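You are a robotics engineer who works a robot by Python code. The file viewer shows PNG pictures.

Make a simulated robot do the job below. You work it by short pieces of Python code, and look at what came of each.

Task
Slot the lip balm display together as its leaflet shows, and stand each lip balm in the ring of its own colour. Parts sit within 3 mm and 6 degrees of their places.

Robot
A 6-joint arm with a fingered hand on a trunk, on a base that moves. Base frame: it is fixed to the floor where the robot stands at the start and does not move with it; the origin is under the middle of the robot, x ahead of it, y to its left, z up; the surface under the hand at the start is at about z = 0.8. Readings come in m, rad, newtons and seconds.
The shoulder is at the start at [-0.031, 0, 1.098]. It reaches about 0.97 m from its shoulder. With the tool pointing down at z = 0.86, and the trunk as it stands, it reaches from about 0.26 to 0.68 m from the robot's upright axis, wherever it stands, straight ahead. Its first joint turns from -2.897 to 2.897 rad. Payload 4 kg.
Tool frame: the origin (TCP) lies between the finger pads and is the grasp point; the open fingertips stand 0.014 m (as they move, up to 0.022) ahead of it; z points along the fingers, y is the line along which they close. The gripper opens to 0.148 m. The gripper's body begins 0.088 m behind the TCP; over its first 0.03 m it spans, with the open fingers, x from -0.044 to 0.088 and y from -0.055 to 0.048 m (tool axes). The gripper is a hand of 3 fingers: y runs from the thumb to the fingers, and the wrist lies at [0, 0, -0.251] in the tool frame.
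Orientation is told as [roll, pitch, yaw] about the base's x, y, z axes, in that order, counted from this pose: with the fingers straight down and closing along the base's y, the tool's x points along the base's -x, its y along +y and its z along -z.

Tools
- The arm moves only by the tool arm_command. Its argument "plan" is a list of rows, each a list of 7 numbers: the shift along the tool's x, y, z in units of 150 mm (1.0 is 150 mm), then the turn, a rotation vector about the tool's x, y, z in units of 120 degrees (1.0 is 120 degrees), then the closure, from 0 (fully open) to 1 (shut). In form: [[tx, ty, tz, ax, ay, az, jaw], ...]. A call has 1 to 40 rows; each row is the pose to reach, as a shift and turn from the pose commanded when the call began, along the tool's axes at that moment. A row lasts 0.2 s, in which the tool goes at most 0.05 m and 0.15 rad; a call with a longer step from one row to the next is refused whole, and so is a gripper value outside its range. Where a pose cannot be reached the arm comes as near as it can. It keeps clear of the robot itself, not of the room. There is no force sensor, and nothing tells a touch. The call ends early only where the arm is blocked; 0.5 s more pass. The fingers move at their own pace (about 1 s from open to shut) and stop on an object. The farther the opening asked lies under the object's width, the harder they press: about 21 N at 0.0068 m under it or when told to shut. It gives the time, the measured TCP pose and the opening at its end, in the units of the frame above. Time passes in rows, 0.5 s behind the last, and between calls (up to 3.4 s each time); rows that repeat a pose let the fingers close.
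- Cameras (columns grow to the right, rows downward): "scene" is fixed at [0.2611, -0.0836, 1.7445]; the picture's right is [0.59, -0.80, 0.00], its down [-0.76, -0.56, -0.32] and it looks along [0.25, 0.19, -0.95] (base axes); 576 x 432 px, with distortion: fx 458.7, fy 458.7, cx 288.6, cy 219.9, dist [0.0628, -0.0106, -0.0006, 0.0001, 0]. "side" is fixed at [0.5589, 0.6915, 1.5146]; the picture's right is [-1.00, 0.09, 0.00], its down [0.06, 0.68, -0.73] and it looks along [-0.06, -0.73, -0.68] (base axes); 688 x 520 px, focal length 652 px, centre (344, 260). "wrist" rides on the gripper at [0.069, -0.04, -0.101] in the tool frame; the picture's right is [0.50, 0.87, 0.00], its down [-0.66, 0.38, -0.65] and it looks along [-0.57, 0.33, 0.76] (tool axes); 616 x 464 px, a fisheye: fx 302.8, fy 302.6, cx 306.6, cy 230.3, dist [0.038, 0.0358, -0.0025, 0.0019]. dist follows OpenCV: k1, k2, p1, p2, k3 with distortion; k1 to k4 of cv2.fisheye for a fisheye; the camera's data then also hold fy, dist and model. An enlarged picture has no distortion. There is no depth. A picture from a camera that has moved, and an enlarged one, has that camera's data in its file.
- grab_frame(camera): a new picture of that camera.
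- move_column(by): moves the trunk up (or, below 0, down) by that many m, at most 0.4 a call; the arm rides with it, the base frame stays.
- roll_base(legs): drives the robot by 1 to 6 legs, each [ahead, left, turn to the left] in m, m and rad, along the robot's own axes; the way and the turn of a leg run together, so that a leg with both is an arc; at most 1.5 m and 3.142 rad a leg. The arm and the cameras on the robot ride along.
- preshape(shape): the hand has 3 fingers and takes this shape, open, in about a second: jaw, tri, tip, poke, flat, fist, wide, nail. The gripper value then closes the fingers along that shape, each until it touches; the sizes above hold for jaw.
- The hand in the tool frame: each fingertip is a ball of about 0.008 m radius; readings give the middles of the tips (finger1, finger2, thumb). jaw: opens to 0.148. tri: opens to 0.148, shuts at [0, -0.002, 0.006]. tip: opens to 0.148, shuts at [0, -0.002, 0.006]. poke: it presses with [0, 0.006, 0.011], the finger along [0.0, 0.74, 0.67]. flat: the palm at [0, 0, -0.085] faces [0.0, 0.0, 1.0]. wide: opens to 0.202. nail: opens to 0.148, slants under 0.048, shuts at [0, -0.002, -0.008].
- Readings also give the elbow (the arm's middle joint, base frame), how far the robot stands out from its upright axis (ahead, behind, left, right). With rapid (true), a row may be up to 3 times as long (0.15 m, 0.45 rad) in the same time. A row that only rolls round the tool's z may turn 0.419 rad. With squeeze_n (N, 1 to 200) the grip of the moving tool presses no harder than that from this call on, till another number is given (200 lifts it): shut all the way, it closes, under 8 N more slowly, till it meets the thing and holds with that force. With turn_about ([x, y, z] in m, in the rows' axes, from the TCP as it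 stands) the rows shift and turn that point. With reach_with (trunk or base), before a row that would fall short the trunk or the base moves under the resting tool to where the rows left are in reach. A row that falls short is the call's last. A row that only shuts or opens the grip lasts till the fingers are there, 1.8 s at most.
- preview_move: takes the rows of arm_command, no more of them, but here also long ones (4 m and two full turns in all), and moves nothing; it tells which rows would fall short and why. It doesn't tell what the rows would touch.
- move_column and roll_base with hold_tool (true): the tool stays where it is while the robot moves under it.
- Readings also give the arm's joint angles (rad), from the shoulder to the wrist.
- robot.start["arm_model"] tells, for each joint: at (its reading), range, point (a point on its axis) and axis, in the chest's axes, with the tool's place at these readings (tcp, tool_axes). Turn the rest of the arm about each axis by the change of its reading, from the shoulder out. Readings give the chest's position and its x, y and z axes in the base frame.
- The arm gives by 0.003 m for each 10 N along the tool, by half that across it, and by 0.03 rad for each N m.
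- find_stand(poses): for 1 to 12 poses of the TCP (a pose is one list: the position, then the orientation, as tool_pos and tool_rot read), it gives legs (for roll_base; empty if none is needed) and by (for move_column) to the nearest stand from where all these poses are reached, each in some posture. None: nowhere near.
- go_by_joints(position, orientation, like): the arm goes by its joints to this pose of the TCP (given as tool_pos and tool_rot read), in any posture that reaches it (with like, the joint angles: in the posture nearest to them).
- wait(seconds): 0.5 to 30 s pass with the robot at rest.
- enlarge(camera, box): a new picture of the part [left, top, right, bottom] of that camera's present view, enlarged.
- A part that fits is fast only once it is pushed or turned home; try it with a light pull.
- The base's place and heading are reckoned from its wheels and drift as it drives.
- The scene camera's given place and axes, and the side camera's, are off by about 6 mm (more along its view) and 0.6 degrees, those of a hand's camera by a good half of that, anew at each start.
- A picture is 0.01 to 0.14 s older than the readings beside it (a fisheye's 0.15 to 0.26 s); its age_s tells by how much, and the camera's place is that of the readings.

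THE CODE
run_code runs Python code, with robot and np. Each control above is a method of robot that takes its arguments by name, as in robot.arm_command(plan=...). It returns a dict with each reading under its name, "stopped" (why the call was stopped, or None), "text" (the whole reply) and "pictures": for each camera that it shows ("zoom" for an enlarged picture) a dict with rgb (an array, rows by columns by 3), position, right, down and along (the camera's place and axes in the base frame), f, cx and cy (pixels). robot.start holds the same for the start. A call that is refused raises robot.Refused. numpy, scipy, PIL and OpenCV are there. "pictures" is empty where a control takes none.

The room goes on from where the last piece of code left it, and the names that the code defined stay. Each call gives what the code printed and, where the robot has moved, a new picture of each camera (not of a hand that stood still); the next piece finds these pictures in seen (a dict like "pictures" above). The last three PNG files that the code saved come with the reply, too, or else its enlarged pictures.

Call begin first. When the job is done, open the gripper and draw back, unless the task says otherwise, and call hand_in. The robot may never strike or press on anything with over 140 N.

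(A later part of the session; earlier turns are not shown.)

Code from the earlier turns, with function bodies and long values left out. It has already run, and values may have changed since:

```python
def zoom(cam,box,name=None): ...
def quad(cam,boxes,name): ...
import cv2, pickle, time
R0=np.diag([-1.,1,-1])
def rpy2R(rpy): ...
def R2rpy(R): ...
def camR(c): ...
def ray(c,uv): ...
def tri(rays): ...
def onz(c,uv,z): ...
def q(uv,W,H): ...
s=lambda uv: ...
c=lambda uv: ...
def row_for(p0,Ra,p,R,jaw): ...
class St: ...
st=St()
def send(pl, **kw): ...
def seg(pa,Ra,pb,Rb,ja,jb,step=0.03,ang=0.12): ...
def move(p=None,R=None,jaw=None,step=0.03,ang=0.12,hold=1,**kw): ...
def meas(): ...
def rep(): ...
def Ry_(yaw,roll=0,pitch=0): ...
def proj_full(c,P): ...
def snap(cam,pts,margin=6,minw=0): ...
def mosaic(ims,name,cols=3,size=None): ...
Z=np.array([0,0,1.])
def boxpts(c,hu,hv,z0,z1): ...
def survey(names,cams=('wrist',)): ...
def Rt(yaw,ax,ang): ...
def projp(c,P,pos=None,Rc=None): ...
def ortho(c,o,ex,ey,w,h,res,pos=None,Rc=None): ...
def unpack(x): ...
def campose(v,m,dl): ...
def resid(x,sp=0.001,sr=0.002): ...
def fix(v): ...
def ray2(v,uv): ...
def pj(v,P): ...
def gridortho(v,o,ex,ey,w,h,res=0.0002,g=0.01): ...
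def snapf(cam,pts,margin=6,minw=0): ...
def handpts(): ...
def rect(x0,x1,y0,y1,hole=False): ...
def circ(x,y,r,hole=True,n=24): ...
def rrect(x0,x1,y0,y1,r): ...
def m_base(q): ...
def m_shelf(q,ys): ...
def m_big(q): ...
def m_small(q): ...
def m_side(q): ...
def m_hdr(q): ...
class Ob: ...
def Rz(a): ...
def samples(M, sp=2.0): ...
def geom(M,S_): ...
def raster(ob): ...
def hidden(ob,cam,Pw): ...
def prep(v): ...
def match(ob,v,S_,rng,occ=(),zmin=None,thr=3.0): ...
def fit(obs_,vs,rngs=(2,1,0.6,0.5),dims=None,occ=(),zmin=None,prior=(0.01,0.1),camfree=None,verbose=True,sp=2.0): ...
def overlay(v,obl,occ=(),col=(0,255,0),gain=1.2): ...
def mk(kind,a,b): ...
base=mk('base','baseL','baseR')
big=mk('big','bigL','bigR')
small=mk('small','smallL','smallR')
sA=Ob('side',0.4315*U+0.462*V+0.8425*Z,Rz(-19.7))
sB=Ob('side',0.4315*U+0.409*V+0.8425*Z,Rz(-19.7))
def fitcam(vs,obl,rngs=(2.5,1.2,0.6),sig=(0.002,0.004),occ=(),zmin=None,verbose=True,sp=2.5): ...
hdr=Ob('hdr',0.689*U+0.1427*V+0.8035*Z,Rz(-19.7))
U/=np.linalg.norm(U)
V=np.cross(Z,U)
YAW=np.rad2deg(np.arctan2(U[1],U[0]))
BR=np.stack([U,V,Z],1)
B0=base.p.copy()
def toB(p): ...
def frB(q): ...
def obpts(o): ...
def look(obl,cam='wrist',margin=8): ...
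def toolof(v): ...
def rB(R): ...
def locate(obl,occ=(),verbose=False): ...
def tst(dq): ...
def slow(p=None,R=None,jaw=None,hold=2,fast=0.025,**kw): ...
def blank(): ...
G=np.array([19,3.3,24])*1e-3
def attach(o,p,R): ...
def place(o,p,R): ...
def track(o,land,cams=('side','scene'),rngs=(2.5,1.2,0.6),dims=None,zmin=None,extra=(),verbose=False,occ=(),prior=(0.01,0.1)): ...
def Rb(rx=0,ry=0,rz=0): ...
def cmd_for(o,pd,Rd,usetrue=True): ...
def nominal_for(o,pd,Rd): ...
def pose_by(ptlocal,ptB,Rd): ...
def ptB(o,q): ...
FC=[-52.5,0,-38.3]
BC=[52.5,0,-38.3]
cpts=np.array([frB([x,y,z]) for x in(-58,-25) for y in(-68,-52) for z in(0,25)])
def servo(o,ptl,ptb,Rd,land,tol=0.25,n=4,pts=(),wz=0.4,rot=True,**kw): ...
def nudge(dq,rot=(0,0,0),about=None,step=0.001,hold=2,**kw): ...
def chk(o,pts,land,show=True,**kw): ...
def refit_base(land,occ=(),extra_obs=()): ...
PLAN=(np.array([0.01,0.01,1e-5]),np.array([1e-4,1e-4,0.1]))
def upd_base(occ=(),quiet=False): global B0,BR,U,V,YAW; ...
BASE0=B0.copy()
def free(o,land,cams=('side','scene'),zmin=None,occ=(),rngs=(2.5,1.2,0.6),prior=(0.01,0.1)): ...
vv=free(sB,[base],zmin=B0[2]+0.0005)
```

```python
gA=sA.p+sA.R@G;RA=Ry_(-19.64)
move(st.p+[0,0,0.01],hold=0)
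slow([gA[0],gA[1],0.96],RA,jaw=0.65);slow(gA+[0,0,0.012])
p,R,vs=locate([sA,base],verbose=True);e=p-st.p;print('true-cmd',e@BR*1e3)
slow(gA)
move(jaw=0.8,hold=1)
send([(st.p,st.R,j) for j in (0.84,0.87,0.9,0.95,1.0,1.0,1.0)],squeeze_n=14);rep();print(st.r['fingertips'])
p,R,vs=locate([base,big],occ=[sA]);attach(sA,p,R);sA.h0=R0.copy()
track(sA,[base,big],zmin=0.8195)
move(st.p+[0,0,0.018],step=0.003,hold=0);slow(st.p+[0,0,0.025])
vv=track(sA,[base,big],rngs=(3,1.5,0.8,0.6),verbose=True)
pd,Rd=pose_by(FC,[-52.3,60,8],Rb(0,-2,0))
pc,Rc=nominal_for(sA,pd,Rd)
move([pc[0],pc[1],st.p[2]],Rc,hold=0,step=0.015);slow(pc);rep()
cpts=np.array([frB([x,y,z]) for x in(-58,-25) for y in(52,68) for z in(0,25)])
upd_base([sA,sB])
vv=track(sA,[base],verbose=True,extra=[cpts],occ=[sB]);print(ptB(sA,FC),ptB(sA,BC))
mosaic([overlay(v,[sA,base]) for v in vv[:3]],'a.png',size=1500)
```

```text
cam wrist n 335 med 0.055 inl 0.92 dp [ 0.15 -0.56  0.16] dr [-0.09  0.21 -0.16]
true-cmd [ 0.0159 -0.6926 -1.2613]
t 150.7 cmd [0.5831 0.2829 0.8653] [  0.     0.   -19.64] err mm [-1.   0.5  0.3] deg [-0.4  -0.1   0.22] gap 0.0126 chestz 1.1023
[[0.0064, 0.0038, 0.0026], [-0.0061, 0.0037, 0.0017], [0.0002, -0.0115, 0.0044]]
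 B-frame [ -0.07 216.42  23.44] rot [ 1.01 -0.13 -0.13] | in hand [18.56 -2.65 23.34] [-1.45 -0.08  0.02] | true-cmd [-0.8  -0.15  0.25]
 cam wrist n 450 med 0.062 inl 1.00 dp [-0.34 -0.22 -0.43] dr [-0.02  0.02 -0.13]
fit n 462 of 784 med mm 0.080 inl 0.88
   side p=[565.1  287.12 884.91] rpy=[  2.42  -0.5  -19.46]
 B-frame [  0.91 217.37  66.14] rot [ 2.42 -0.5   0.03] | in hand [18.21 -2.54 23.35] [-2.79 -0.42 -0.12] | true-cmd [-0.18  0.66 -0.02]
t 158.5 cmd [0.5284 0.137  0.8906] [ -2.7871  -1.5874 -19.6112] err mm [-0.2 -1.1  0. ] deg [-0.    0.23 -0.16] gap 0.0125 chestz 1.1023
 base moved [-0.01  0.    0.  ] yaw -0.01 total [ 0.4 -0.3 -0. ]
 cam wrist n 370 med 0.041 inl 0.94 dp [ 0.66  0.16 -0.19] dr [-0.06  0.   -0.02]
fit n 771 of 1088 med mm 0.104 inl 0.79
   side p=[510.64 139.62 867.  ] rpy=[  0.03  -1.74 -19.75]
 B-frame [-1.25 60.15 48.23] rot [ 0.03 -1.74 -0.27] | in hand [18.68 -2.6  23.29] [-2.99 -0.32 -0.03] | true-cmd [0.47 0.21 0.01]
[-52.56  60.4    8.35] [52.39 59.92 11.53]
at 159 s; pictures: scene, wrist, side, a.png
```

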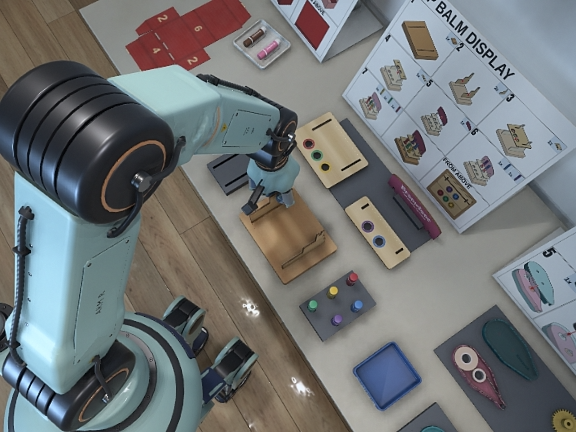

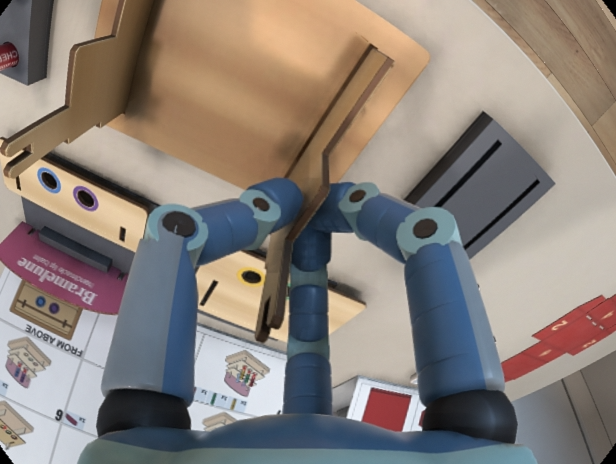

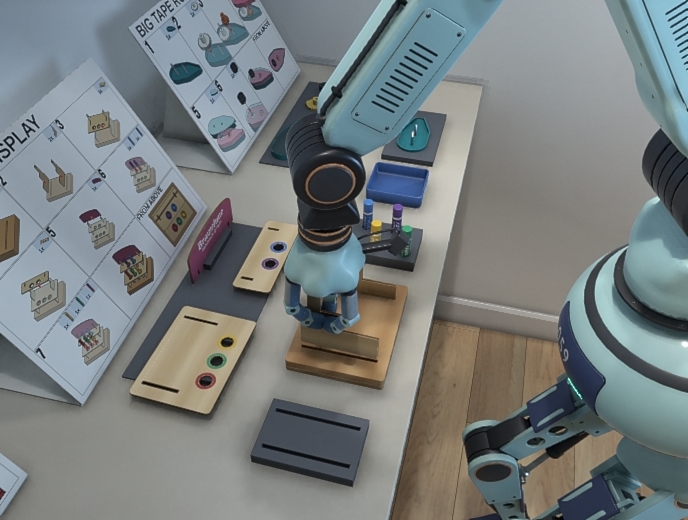

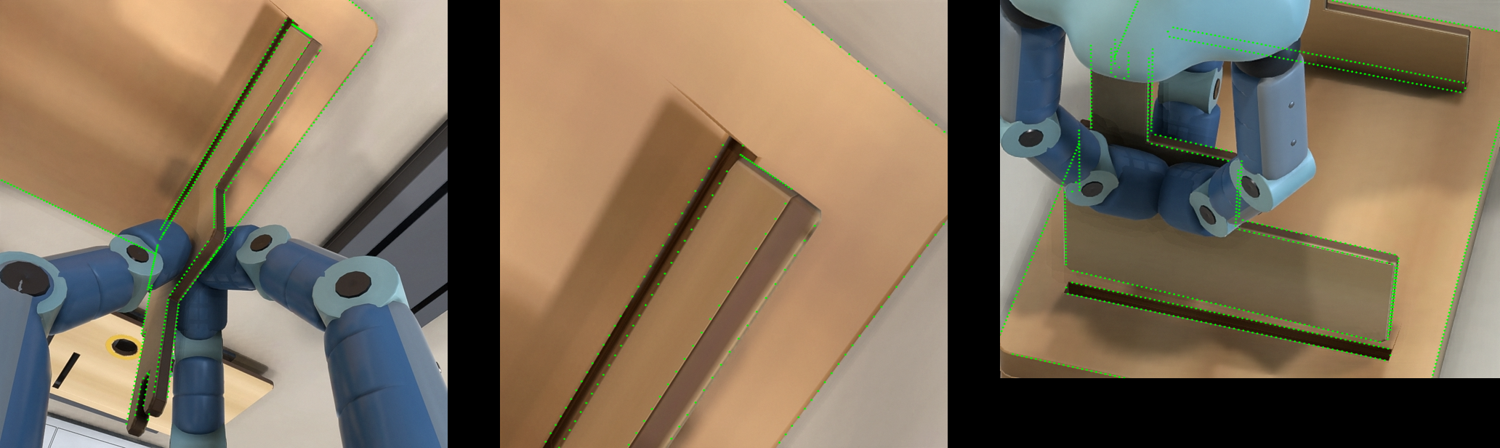

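```python
vv=servo(sA,FC,np.array([-52.4,60,1.8]),Rb(0,-2,0),[base],pts=[BC],extra=[cpts],occ=[sB],n=2,tol=0.35)
e=ptB(sA,FC)-[-52.4,60,-1.6]
nudge(-e*[0.6,0.6,1])
for i in range(6):
    upd_base([sA,sB],True);chk(sA,[FC,BC],[base],extra=[cpts],zmin=B0[2]+0.0005,occ=[sB])
    q_=ptB(sA,FC)
    if q_[2]<-0.9: break
    nudge([np.clip(-52.4-q_[0],-.5,.5),0.7*np.sign(60-q_[1]),0 if i%2==0 else -0.3],step=0.0005)
rep()
```

```text
B-frame [-1.2  59.98 42.18] rot [ 0.16 -2.23  0.25] | in hand [18.67 -2.59 23.28] [-2.99 -0.25 -0.05] | true-cmd [0.39 0.19 0.38]
   pts [array([-52.17,  59.85,   1.88]), array([52.75, 60.32,  5.95])]
 B-frame [-1.15 60.07 38.37] rot [ 0.03 -2.09  0.3 ] | in hand [18.62 -2.61 23.07] [-3.06 -0.29 -0.09] | true-cmd [ 0.63  0.36 -0.24]
   pts [array([-52.22,  59.8 ,  -1.82]), array([52.71, 60.35,  2.02])]
t 161.1 cmd [0.5282 0.1372 0.8809] [ -2.8223  -1.8499 -19.3415] err mm [ 2.  -0.7 -0.3] deg [-0.03  0.03  0.03] gap 0.0125 chestz 1.1023
at 161 s; pictures: scene, wrist, side, a.png
```

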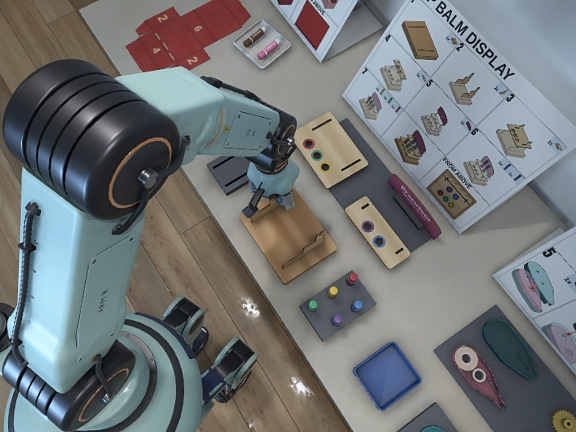

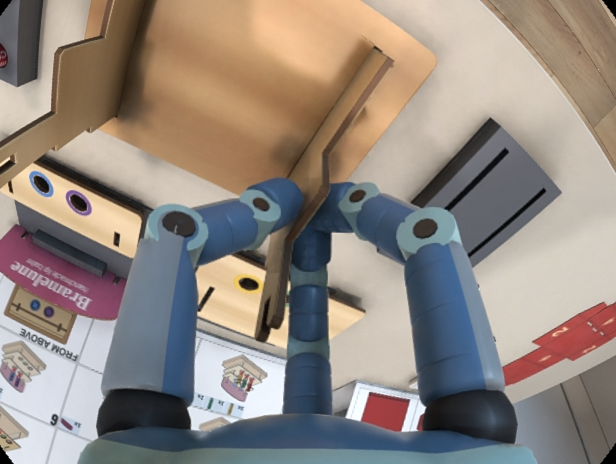

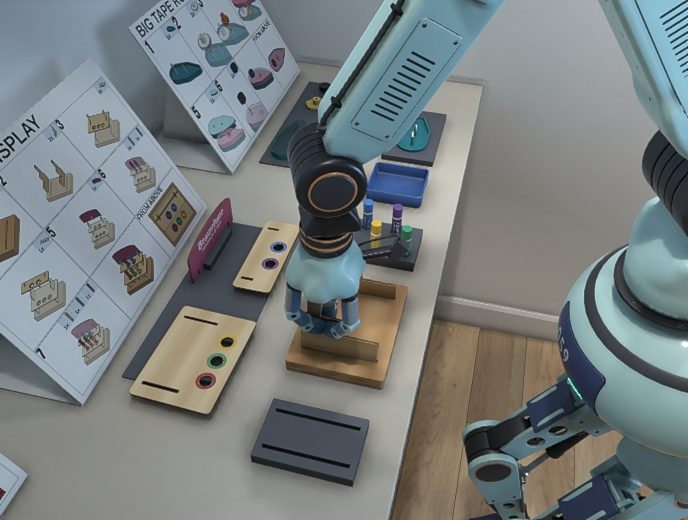

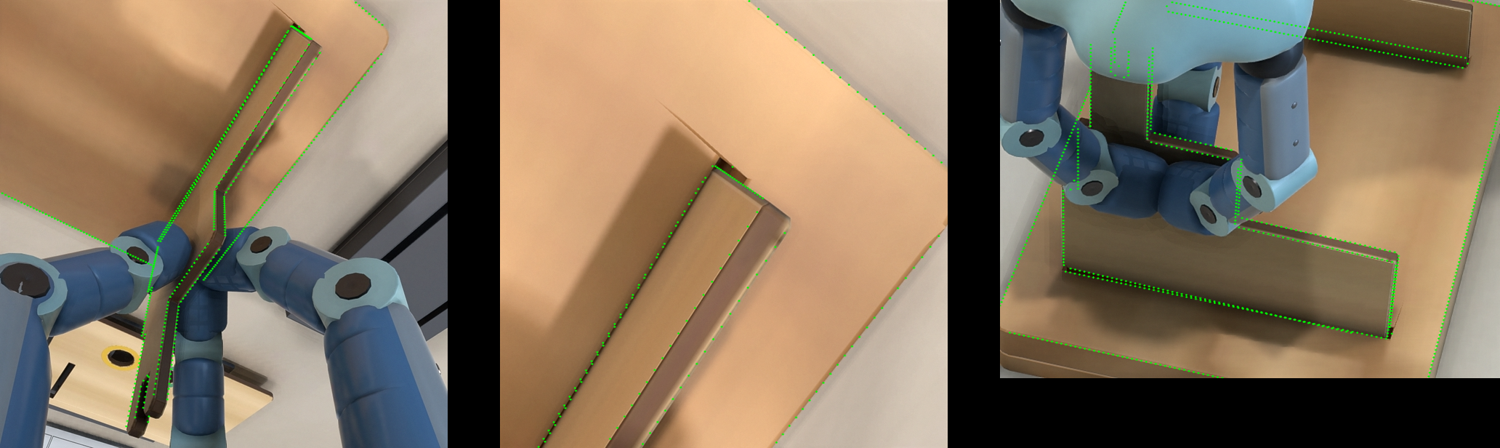

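```python
def ck(o,pts,land,occ,**kw):
    upd_base([o]+list(occ),True);return chk(o,pts,land,occ=occ,**kw)
nudge([-0.3,0,-1.2],rot=(0,2.0,-0.2),about=sA.p+sA.R@(np.array(FC)*1e-3),step=0.0007)
ck(sA,[FC,BC],[base],[sB],extra=[cpts],zmin=B0[2]+0.0005)
assert max(ptB(sA,FC)[2],ptB(sA,BC)[2])<-1
for dz in (-4,-4,-2.5):
    q_=toB(sA.p)
    nudge([np.clip(-0.4-q_[0],-.6,.6)*0.7,np.clip(60-q_[1],-.6,.6)*0.7,dz])
    ck(sA,[FC,BC],[base],[sB],extra=[cpts],zmin=B0[2]+0.0005)
```

```text
B-frame [-0.58 59.13 34.25] rot [ 0.65 -0.09  0.03] | in hand [18.75 -2.21 24.33] [-3.21 -0.04  0.12] | true-cmd [ 0.09 -0.74  0.02]
   pts [array([-53.03,  59.54,  -4.14]), array([51.97, 59.59, -3.95])]
 B-frame [-0.27 58.42 32.42] rot [ 1.16  0.54 -0.06] | in hand [18.67 -2.43 24.24] [-2.44  0.22  0.1 ] | true-cmd [ 0.4  -2.38  2.04]
   pts [array([-53.14,  59.23,  -5.39]), array([51.86, 59.15, -6.36])]
 base moved [-0.03  0.12  0.18] yaw 0.01 total [ 0.4 -0.1 -0. ]
 B-frame [-0.87 60.72 27.24] rot [-0.49 -0.08  0.13] | in hand [18.76 -2.69 22.87] [-2.66  0.09  0.03] | true-cmd [-0.28  0.64 -0.47]
   pts [array([-53.32,  60.26, -11.14]), array([ 51.68,  60.52, -10.99])]
 B-frame [-0.86 60.74 27.05] rot [-0.4   0.01  0.16] | in hand [18.84 -2.73 22.16] [-2.78  0.22  0.02] | true-cmd [-0.51  0.99  1.13]
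   pts [array([-53.37,  60.32, -11.25]), array([ 51.63,  60.63, -11.27])]
at 167 s; pictures: scene, wrist, side, a.png
```

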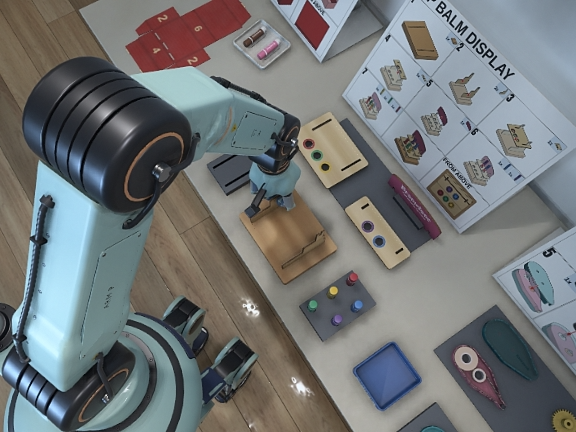

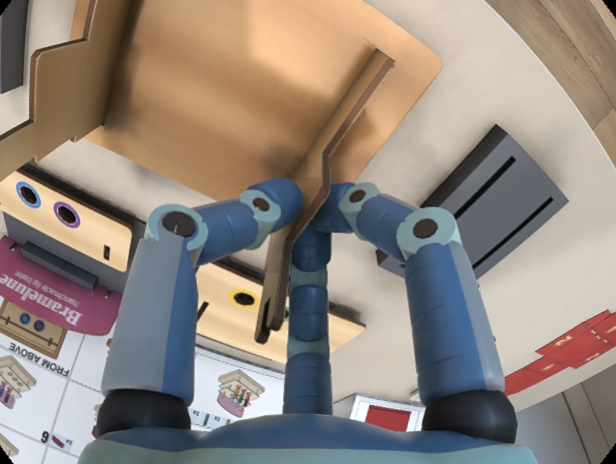

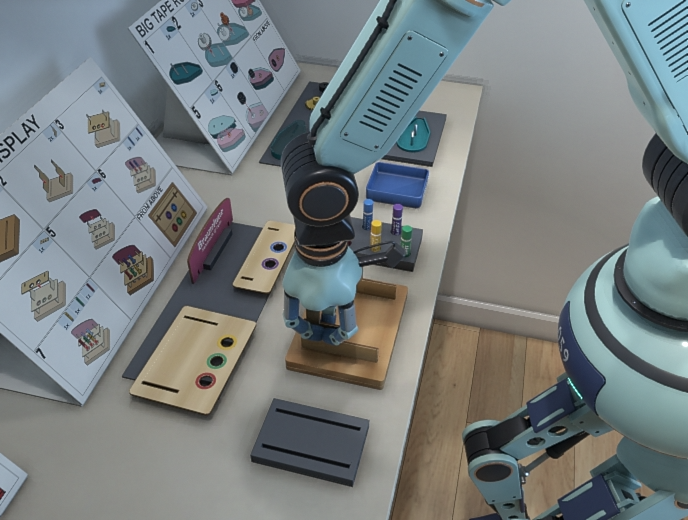

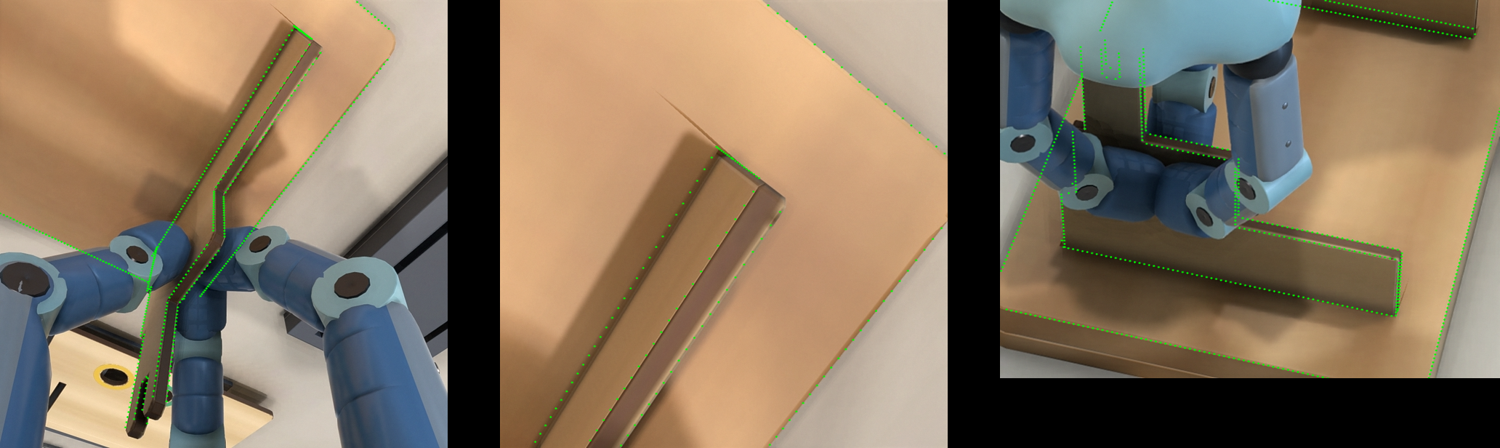

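```python
nudge([0,-0.7,-1.5]);ck(sA,[FC,BC],[base],[sB],zmin=B0[2]+0.0005,show=False)
nudge([0,0,2.2]);ck(sA,[FC,BC],[base],[sB],zmin=B0[2]+0.0005,show=False)
send([(st.p,st.R,j) for j in (0.92,0.88,0.84,0.8,0.7,0.65,0.65)])
move(st.p+[0,0,0.10],step=0.012,hold=0)
def multi(poses,ol,land,zmin=None,dims=None,rngs=(1.5,0.8,0.5),jaw=0.0):
    allv=[]
    for i,(p,R) in enumerate(poses):
        slow(p,R,jaw=jaw,hold=3)
        if i==0: upd_base(ol)
        vs=look(land);vo=look(ol);fitcam(vs+vo,land,occ=ol,verbose=True);allv+=vo
    allv+=look(ol,'side')+look(ol,'scene')
    fit(ol,allv,zmin=zmin,occ=land,rngs=rngs,dims=dims)
    for x in ol: print(' ',x.kind,'B-frame',np.round(toB(x.p),2),'rot',rB(x.R@BR.T))
    return allv
av=multi([(frB([0,-20,170]),Ry_(-20)),(frB([30,0,170]),Ry_(-110)),(frB([120,0,170]),Ry_(-170))],[sA,sB],[base,big,small],zmin=B0[2]+0.0005)
for o in (sA,sB): print(ptB(o,[35,0,70]),ptB(o,FC),ptB(o,BC))
mosaic([overlay(v,[sA,sB],[base]) for v in av],'a.png',cols=4,size=1500)
```

```text
B-frame [-0.72 60.48 26.97] rot [-0.06  0.01  0.18] | in hand [19.03 -2.46 21.78] [-3.08  0.21 -0.  ] | true-cmd [-0.11  1.15  2.19]
   pts [array([-53.23,  60.28, -11.34]), array([ 51.77,  60.62, -11.35])]
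 B-frame [-0.79 60.5  26.99] rot [ 0.   -0.01  0.2 ] | in hand [18.9  -2.36 22.4 ] [-3.13  0.15 -0.02] | true-cmd [-0.33  1.07  0.62]
   pts [array([-53.29,  60.31, -11.33]), array([ 51.71,  60.7 , -11.3 ])]
 base moved [-0.01  0.1   0.12] yaw 0.01 total [ 0.4 -0.1 -0. ]
 cam wrist n 1125 med 0.053 inl 0.86 dp [ 0.04 -0.32 -0.26] dr [-0.    0.08 -0.08]
 cam wrist n 1082 med 0.081 inl 0.81 dp [-0.33 -0.    0.34] dr [-0.13  0.   -0.18]
 cam wrist n 969 med 0.092 inl 0.87 dp [-0.37  0.52 -1.17] dr [ 0.12 -0.15 -0.07]
fit n 1339 of 2003 med mm 0.151 inl 0.68
   side p=[510.93 140.19 846.17] rpy=[  0.51  -0.38 -19.6 ]
   side p=[471.16  25.82 845.28] rpy=[  0.21  -0.   -19.56]
  side B-frame [-1.17 60.6  27.4 ] rot [ 0.51 -0.38 -0.12]
  side B-frame [ -0.52 -60.49  26.51] rot [ 0.21 -0.   -0.08]
[33.38 59.9  97.66] [-53.42  61.06 -11.26] [ 51.58  60.85 -10.55]
[ 34.53 -60.81  96.53] [-53.06 -60.27 -11.81] [ 51.99 -60.4  -11.76]
at 185 s; pictures: scene, wrist, side, a.png
```

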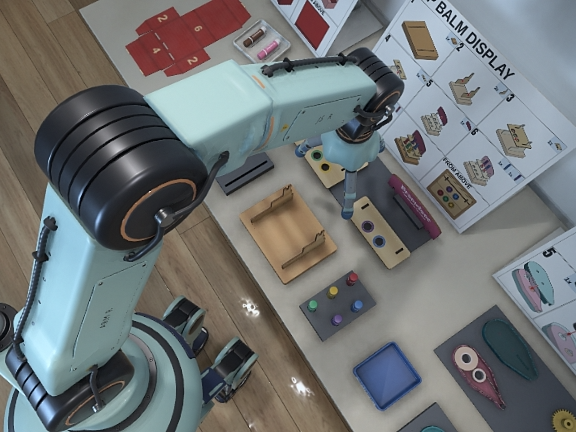

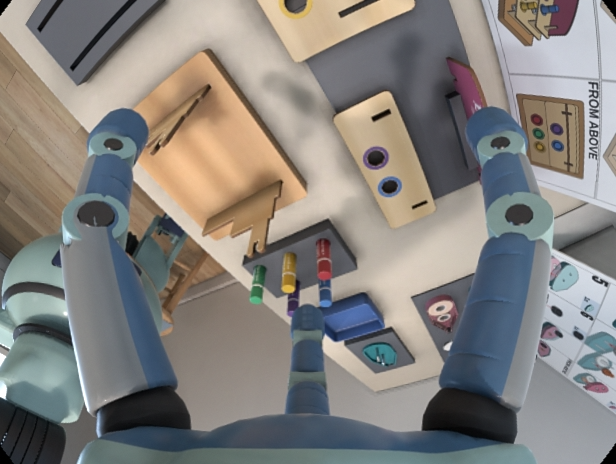

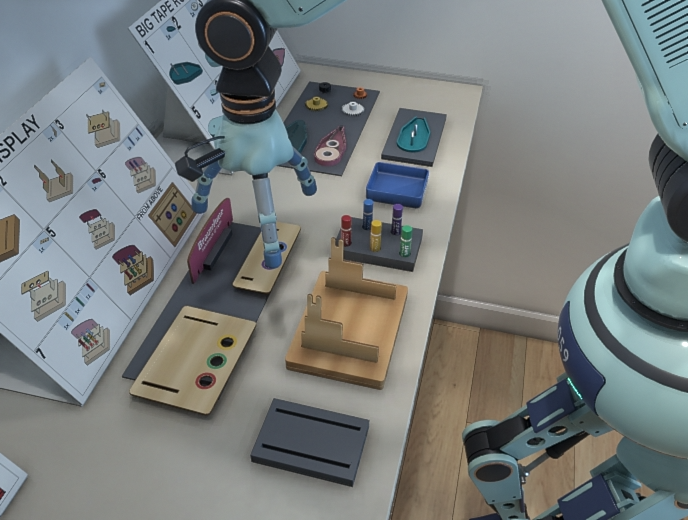

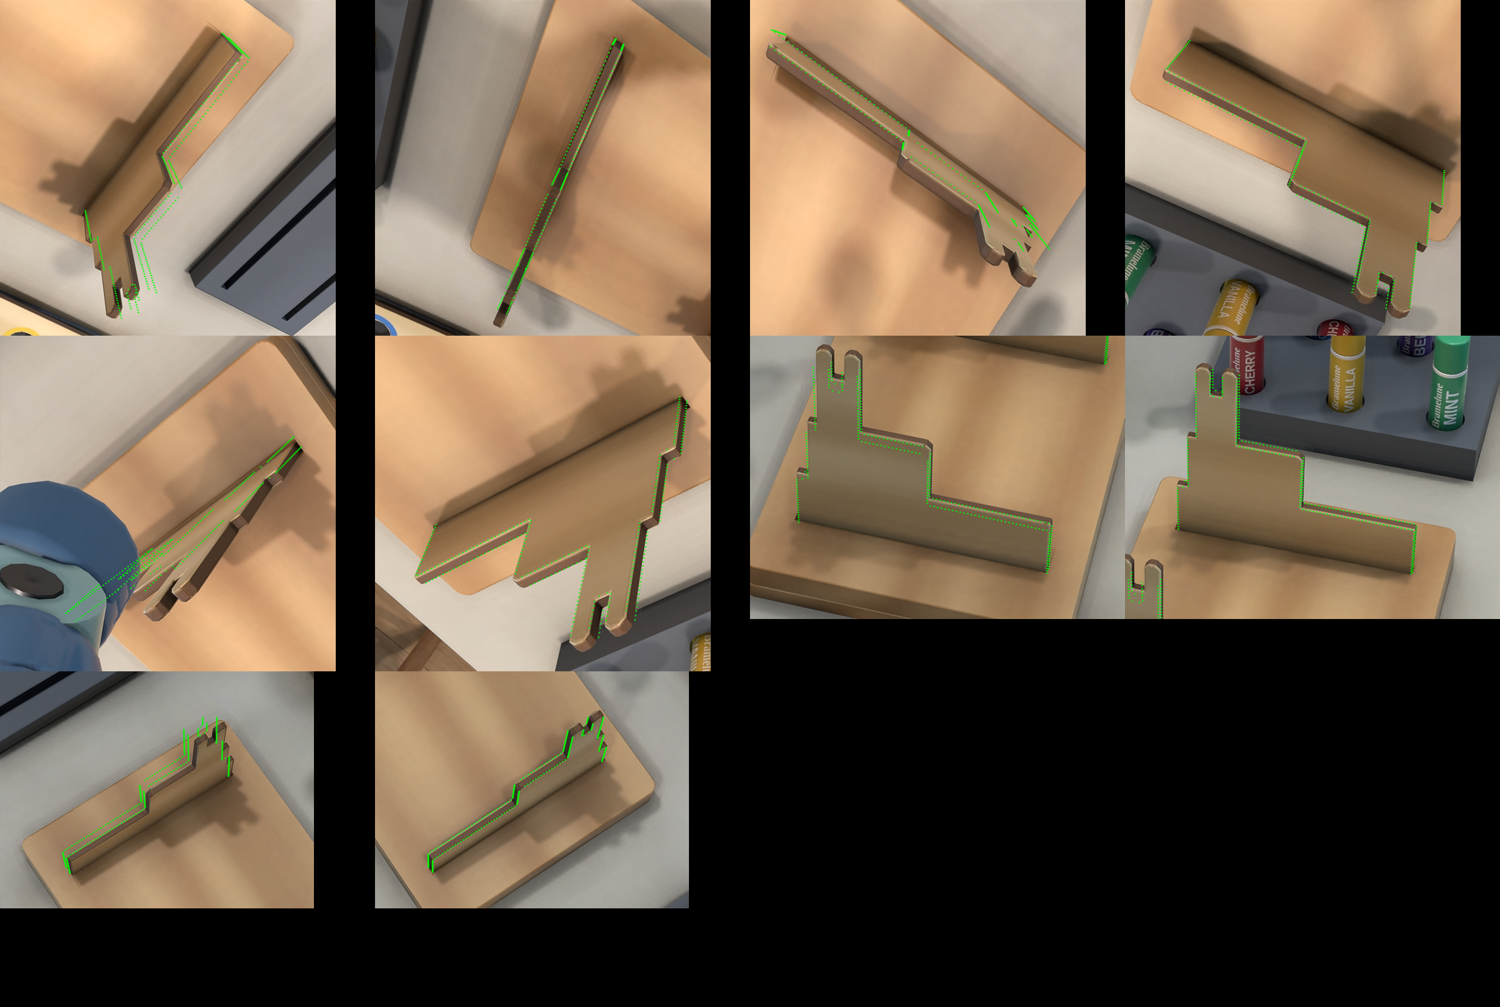

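```python
def leanfit(o,vs,yc,occ=(),angs=np.arange(-6,6.1,1.0),zmin=None):
    best=None;zmin=zmin or B0[2]+0.0005
    for a in angs:
        o.p,o.R=pose_by([0,0,-32.5],[-0.7,yc,-5.7],Rb(a,0,0));S_=samples(o.model(),3);sc=0
        for v in vs:
            mm=match(o,v,S_,0.7,tuple(occ),zmin,thr=5)
            if mm: sc+=len(mm['uv'])
        if best is None or sc>best[0]: best=(sc,a)
    o.p,o.R=pose_by([0,0,-32.5],[-0.7,yc,-5.7],Rb(best[1],0,0))
    fit(o,vs,zmin=zmin,occ=occ,rngs=(1.5,0.8,0.5))
    print(best,'B-frame',np.round(toB(o.p),2),'rot',rB(o.R@BR.T),'top',ptB(o,[35,0,70]),ptB(o,FC),ptB(o,BC))
leanfit(sA,av,60,[sB,base]);leanfit(sB,av,-60,[sA,base])
mosaic([overlay(v,[sA,sB],[base]) for v in av[:8]],'a.png',cols=4,size=1500)
```

```text
fit n 918 of 1032 med mm 0.154 inl 0.73
   side p=[510.45 137.03 845.29] rpy=[  4.1    0.03 -19.19]
(577, np.float64(4.0)) B-frame [-0.56 57.46 26.52] rot [4.1  0.04 0.29] top [34.5  52.64 96.33] [-53.1   59.93 -11.65] [ 51.9   60.47 -11.71]
fit n 957 of 981 med mm 0.162 inl 0.75
   side p=[471.2   25.84 845.22] rpy=[  0.11  -0.02 -19.59]
(584, np.float64(0.0)) B-frame [ -0.48 -60.45  26.45] rot [ 0.11 -0.02 -0.11] top [ 34.49 -60.65  96.46] [-52.97 -60.28 -11.87] [ 52.03 -60.48 -11.83]
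at 185 s; pictures: a.png
```

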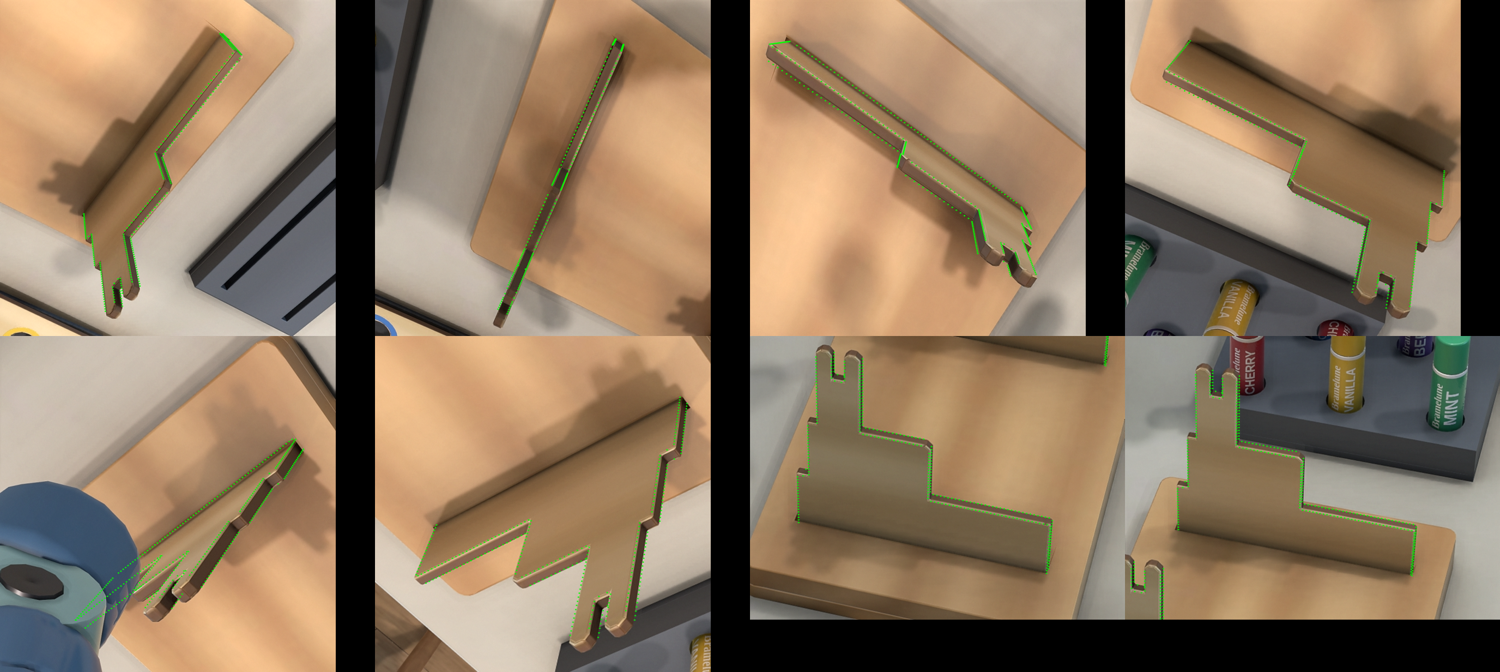

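```python
def yawof(o): return np.rad2deg(np.arctan2(o.R[1,0],o.R[0,0]))
gS=big.p+big.R@np.array([-21.2,-12.5,0])*1e-3;gS[2]=0.8197;RS=Ry_(yawof(big))
move(frB([120,0,170]),Ry_(-90),hold=0)
slow([gS[0],gS[1],0.96],RS,jaw=0.0)
slow(gS+[0,0,0.025])
p,R,vs=locate([big,small],verbose=True);print('true-cmd',(p-st.p)@BR*1e3,rB(R@st.R.T),st.r['fingertips'])
def tips_on(v,im=None,tool=None):
    im=v['rgb'].copy() if im is None else im;p,R=tool or meas()
    for t in np.array(st.r['fingertips']):
        c_=p+R@t;u_=pj(v,c_)[0];rr=v['f']*0.008/((c_-v['pos'])@v['Rc'][:,2]);cv2.circle(im,(int(u_[0]),int(u_[1])),int(rr),(255,255,0),1)
    return im
o=look([big],'side',25)+look([big],'scene',15)
mosaic([tips_on(v,overlay(v,[big]),(p,R)) for v in vs[:1]+o],'a.png',size=1500)
```

```text
cam wrist n 379 med 0.043 inl 0.96 dp [ 0.01 -1.18  0.22] dr [0.02 0.08 0.  ]
true-cmd [ 0.4808 -0.3854 -0.2133] [0.03 0.17 0.17] [[0.0713, 0.0404, 0.0068], [-0.0709, 0.0409, 0.0059], [-0.0003, -0.0823, 0.0058]]
at 194 s; pictures: scene, wrist, side, a.png
```

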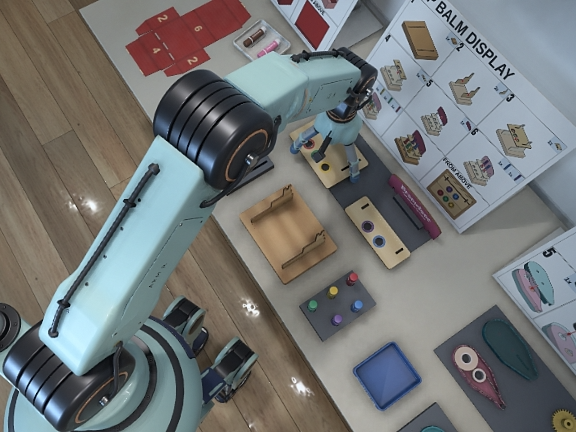

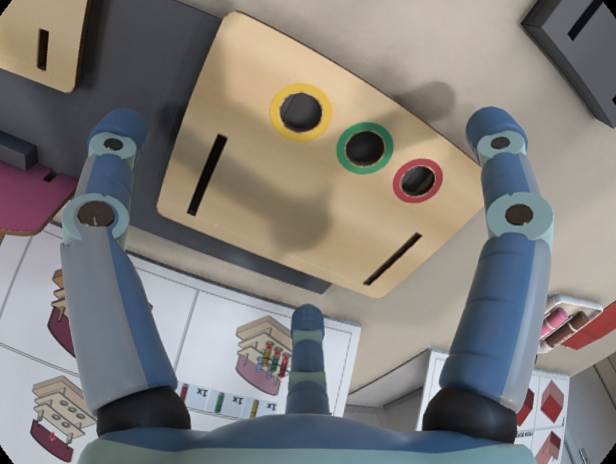

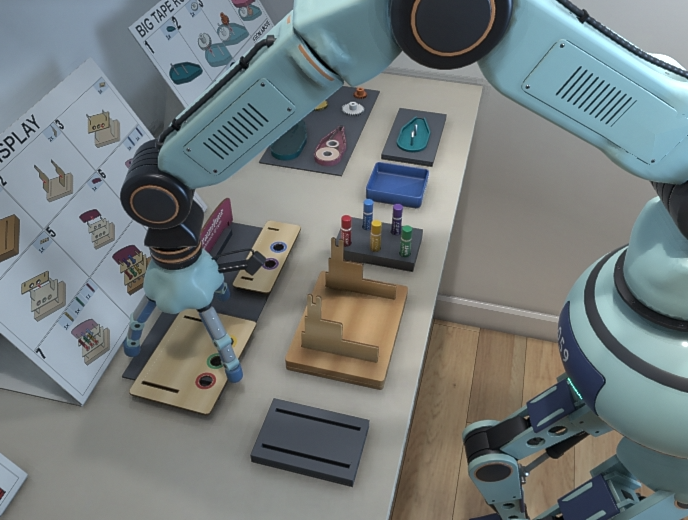

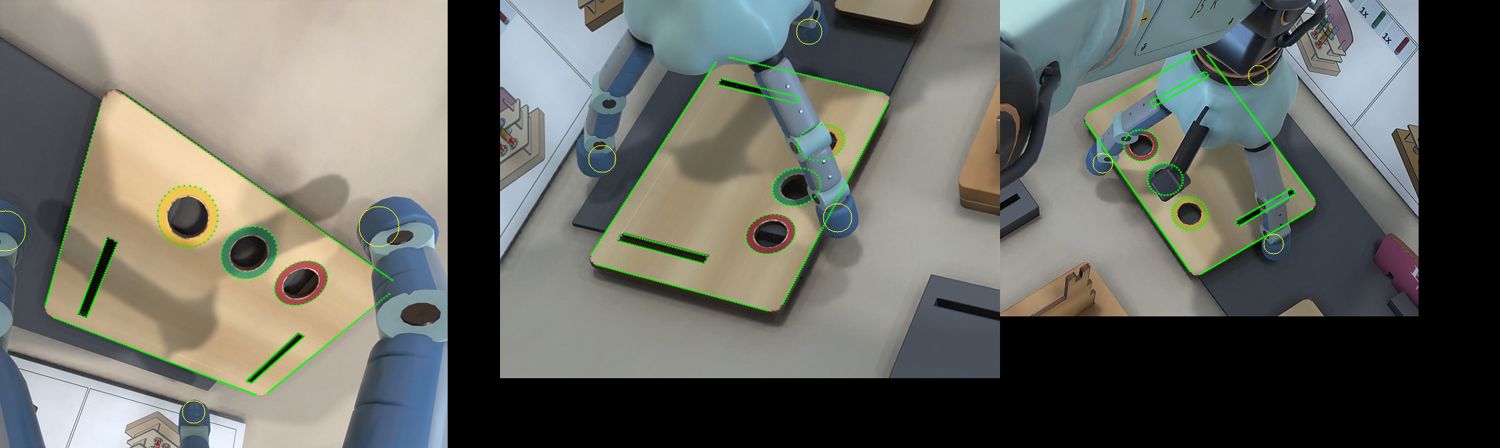

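```python
slow(gS+[0,0,0.004]);slow(gS)
p,R,vs=locate([big,small],verbose=True);e=(p-st.p)@BR*1e3;print('true-cmd',e,rB(R@st.R.T),st.r['fingertips'])
send([(st.p,st.R,j) for j in (0.03,0.06,0.09,0.12,0.15,0.2,0.3,0.4,0.4,0.4)],squeeze_n=12);rep();print(st.r['fingertips'])
p,R,vs=locate([small,hdr],occ=[big],verbose=True);attach(big,p,R);big.h0=R0.copy()
vv=track(big,[small,hdr],verbose=True)
mosaic([tips_on(v,overlay(v,[big]),track.tool) for v in vv],'a.png',size=1500)
```

```text
cam wrist n 367 med 0.044 inl 0.96 dp [ 0.45 -0.65  0.16] dr [-0.08  0.   -0.01]
true-cmd [-0.519   0.3927  0.3969] [-0.01  0.17  0.17] [[0.0713, 0.0404, 0.0068], [-0.0709, 0.0409, 0.0059], [-0.0003, -0.0823, 0.0058]]
t 199.9 cmd [0.7004 0.114  0.8197] [  0.       0.     -21.4058] err mm [-0.8 -0.1  0.2] deg [-0.07  0.15  0.21] gap 0.1358 chestz 1.1023
[[0.0621, 0.0351, 0.009], [-0.0611, 0.0346, 0.0081], [-0.0002, -0.0682, 0.0091]]
 cam wrist n 120 med 0.068 inl 0.97 dp [-0.05 -1.33  0.32] dr [ 0.14 -0.09  0.11]
 cam wrist n 120 med 0.069 inl 0.98 dp [-0.05 -1.35  0.31] dr [ 0.15 -0.1   0.11]
fit n 389 of 1281 med mm 0.077 inl 0.86
   big p=[724.93 119.33 817.32] rpy=[  0.33   0.11 -21.47]
 B-frame [207.55 112.29  -1.45] rot [ 0.34  0.1  -1.99] | in hand [-21.79  13.72   3.4 ] [-0.2  -0.    0.35] | true-cmd [-0.79  0.16  1.03]
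at 200 s; pictures: scene, wrist, side, a.png
```

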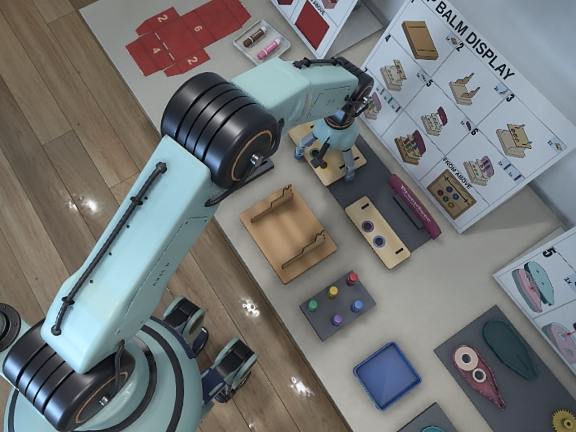

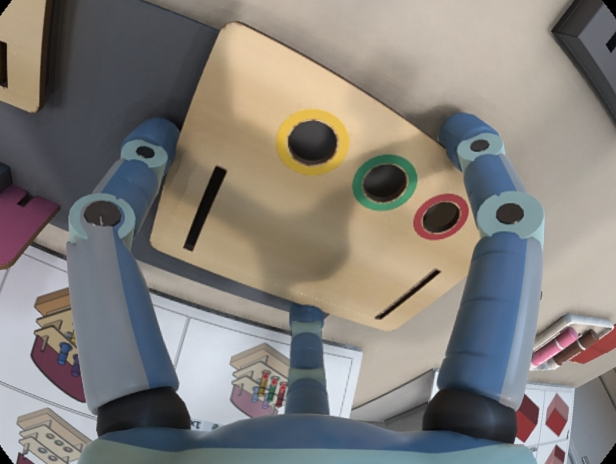

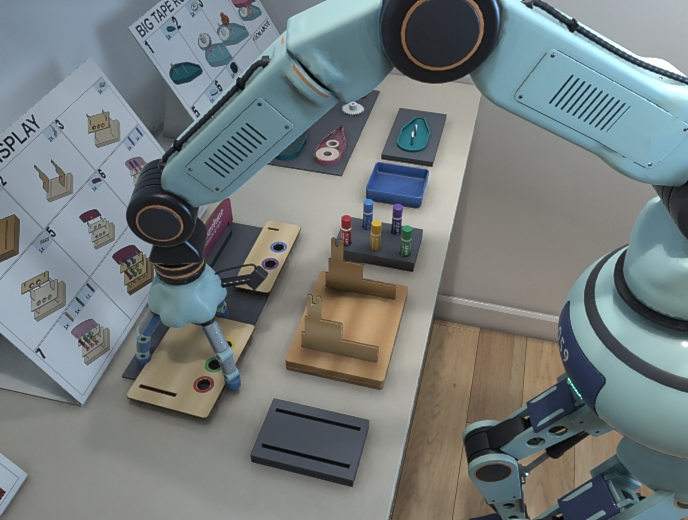

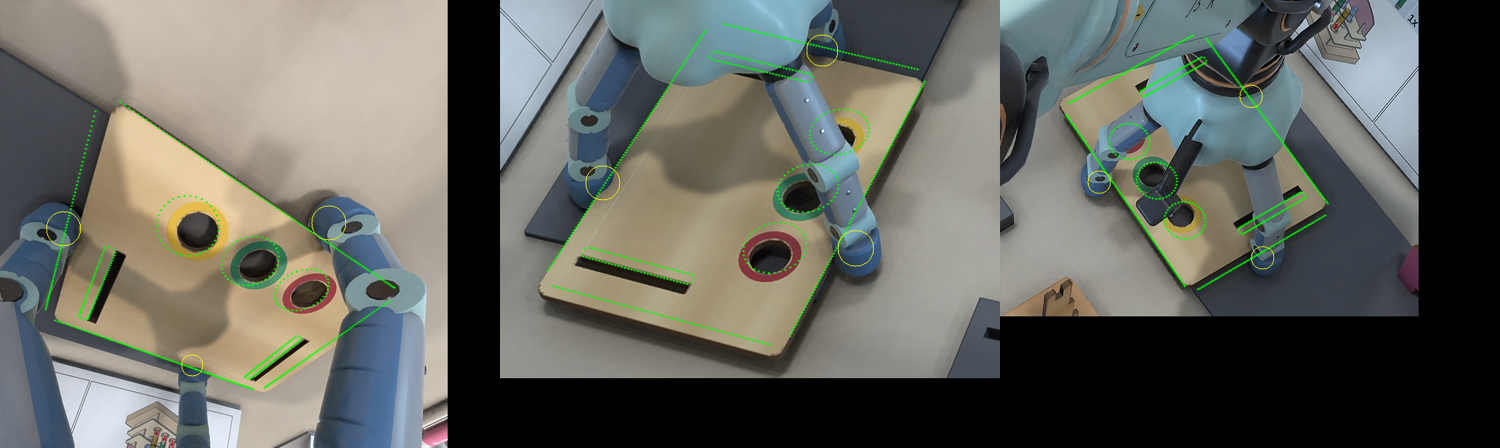

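```python
big.hp=big.hp+np.array([0,0.005,0])
vv=track(big,[small,hdr],verbose=True,rngs=(3,2,1,0.5))
move(st.p+[0,0,0.012],step=0.002,hold=0);slow(st.p+[0,0,0.02]);rep();print(st.r['fingertips'])
vv=track(big,[small,hdr],verbose=True,rngs=(3,2,1,0.5))
mosaic([tips_on(v,overlay(v,[big]),track.tool) for v in vv],'a.png',size=1500)
```

```text
cam wrist n 120 med 0.067 inl 0.97 dp [-0.05 -1.34  0.32] dr [ 0.15 -0.1   0.11]
fit n 769 of 1253 med mm 0.090 inl 0.89
   big p=[726.79 124.17 817.35] rpy=[  0.52   0.07 -21.33]
 B-frame [207.68 117.47  -1.42] rot [ 0.52  0.06 -1.85] | in hand [-21.79  18.9    3.39] [-0.38 -0.04  0.21] | true-cmd [-0.8   0.16  1.04]
t 203.5 cmd [0.7004 0.114  0.8517] [  0.       0.     -21.4058] err mm [ 1.4  1.1 -0.4] deg [0.06 0.16 0.21] gap 0.1356 chestz 1.1023
[[0.0621, 0.0352, 0.0088], [-0.0616, 0.0354, 0.0094], [-0.0002, -0.0672, 0.0097]]
 cam wrist n 175 med 0.052 inl 0.95 dp [-0.28 -1.3  -0.25] dr [ 0.12 -0.11  0.09]
fit n 779 of 1278 med mm 0.095 inl 0.80
   big p=[728.05 123.97 848.37] rpy=[  3.27   0.27 -21.29]
 B-frame [208.94 117.71  29.6 ] rot [ 3.27  0.22 -1.82] | in hand [-21.54  19.37   4.38] [-3.07  0.1   0.16] | true-cmd [ 0.7  -0.09  1.04]
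at 204 s; pictures: scene, wrist, side, a.png
```

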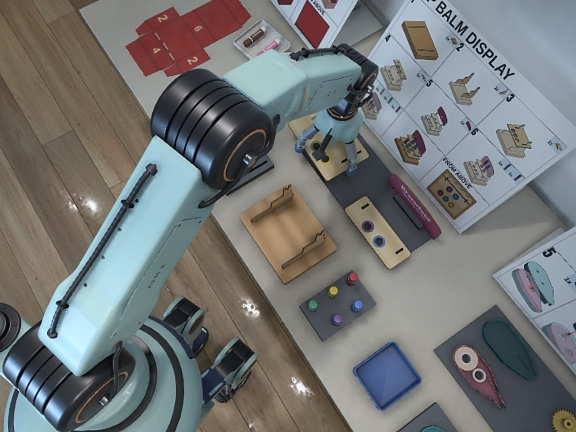

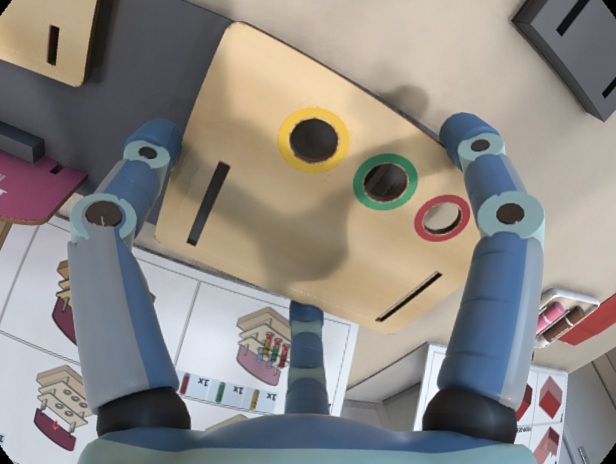

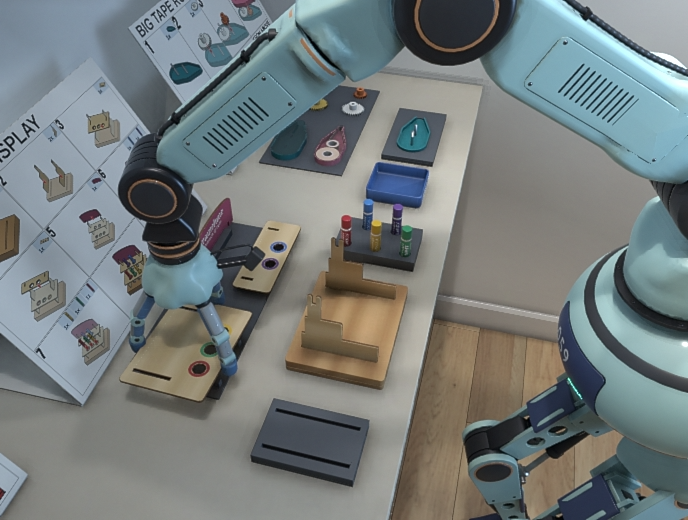

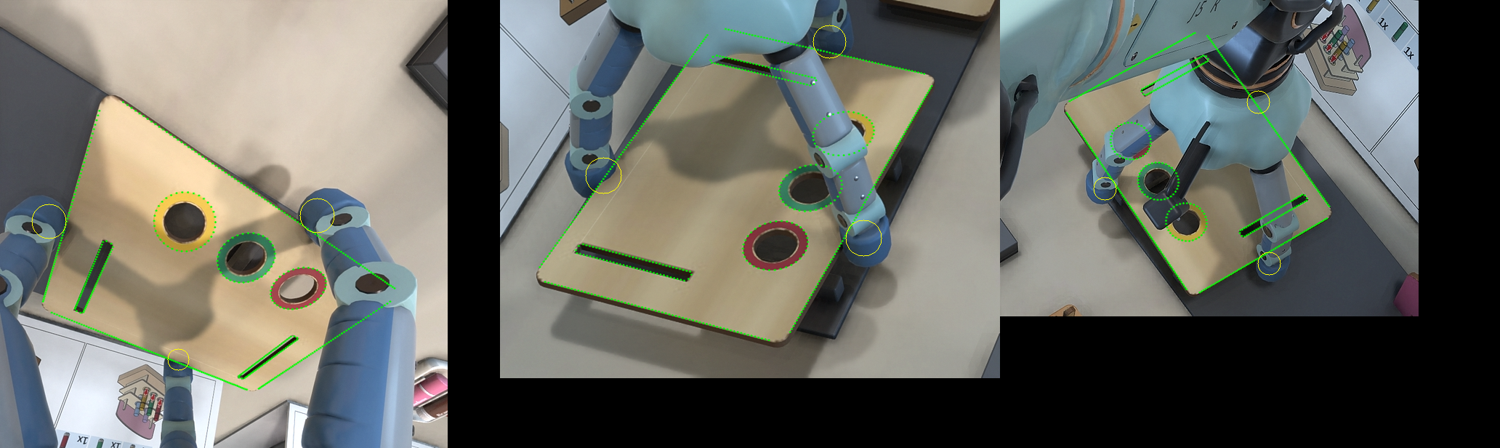

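```python
for i in range(3):
    move(hold=6);vv=track(big,[small,hdr],rngs=(2,1,0.5));print(st.r['fingertips'])
p,R=track.tool
tp=[p+R@t for t in np.array(st.r['fingertips'])]
zz=[snapf('wrist',np.array([tp[2]]),margin=45),snapf('wrist',np.array([tp[0]]),margin=45),snapf('side',np.array([tp[1]]),margin=25),snapf('side',np.array([tp[0]]),margin=25),snapf('scene',np.array([tp[2]]),margin=20)]
mosaic(zz,'a.png',size=1500)
```

```text
B-frame [209.03 117.85  29.65] rot [ 2.99  0.3  -1.8 ] | in hand [-21.62  19.63   4.28] [-2.78  0.18  0.14] | true-cmd [ 0.69 -0.2   1.  ]
[[0.0621, 0.0352, 0.0088], [-0.062, 0.0358, 0.0094], [-0.0002, -0.0672, 0.0097]]
 B-frame [209.09 117.67  29.63] rot [ 3.18  0.25 -1.81] | in hand [-21.69  19.46   4.36] [-2.96  0.15  0.15] | true-cmd [ 0.7  -0.2   1.05]
[[0.0621, 0.0352, 0.0088], [-0.062, 0.0358, 0.0094], [-0.0002, -0.0672, 0.0097]]
 B-frame [208.96 117.63  29.93] rot [ 3.21  0.08 -1.77] | in hand [-21.59  19.4    4.08] [-2.99 -0.01  0.12] | true-cmd [ 0.67 -0.19  1.05]
[[0.0621, 0.0352, 0.0088], [-0.0617, 0.0347, 0.0072], [-0.0002, -0.0676, 0.0086]]
at 208 s; pictures: scene, wrist, side, a.png
```

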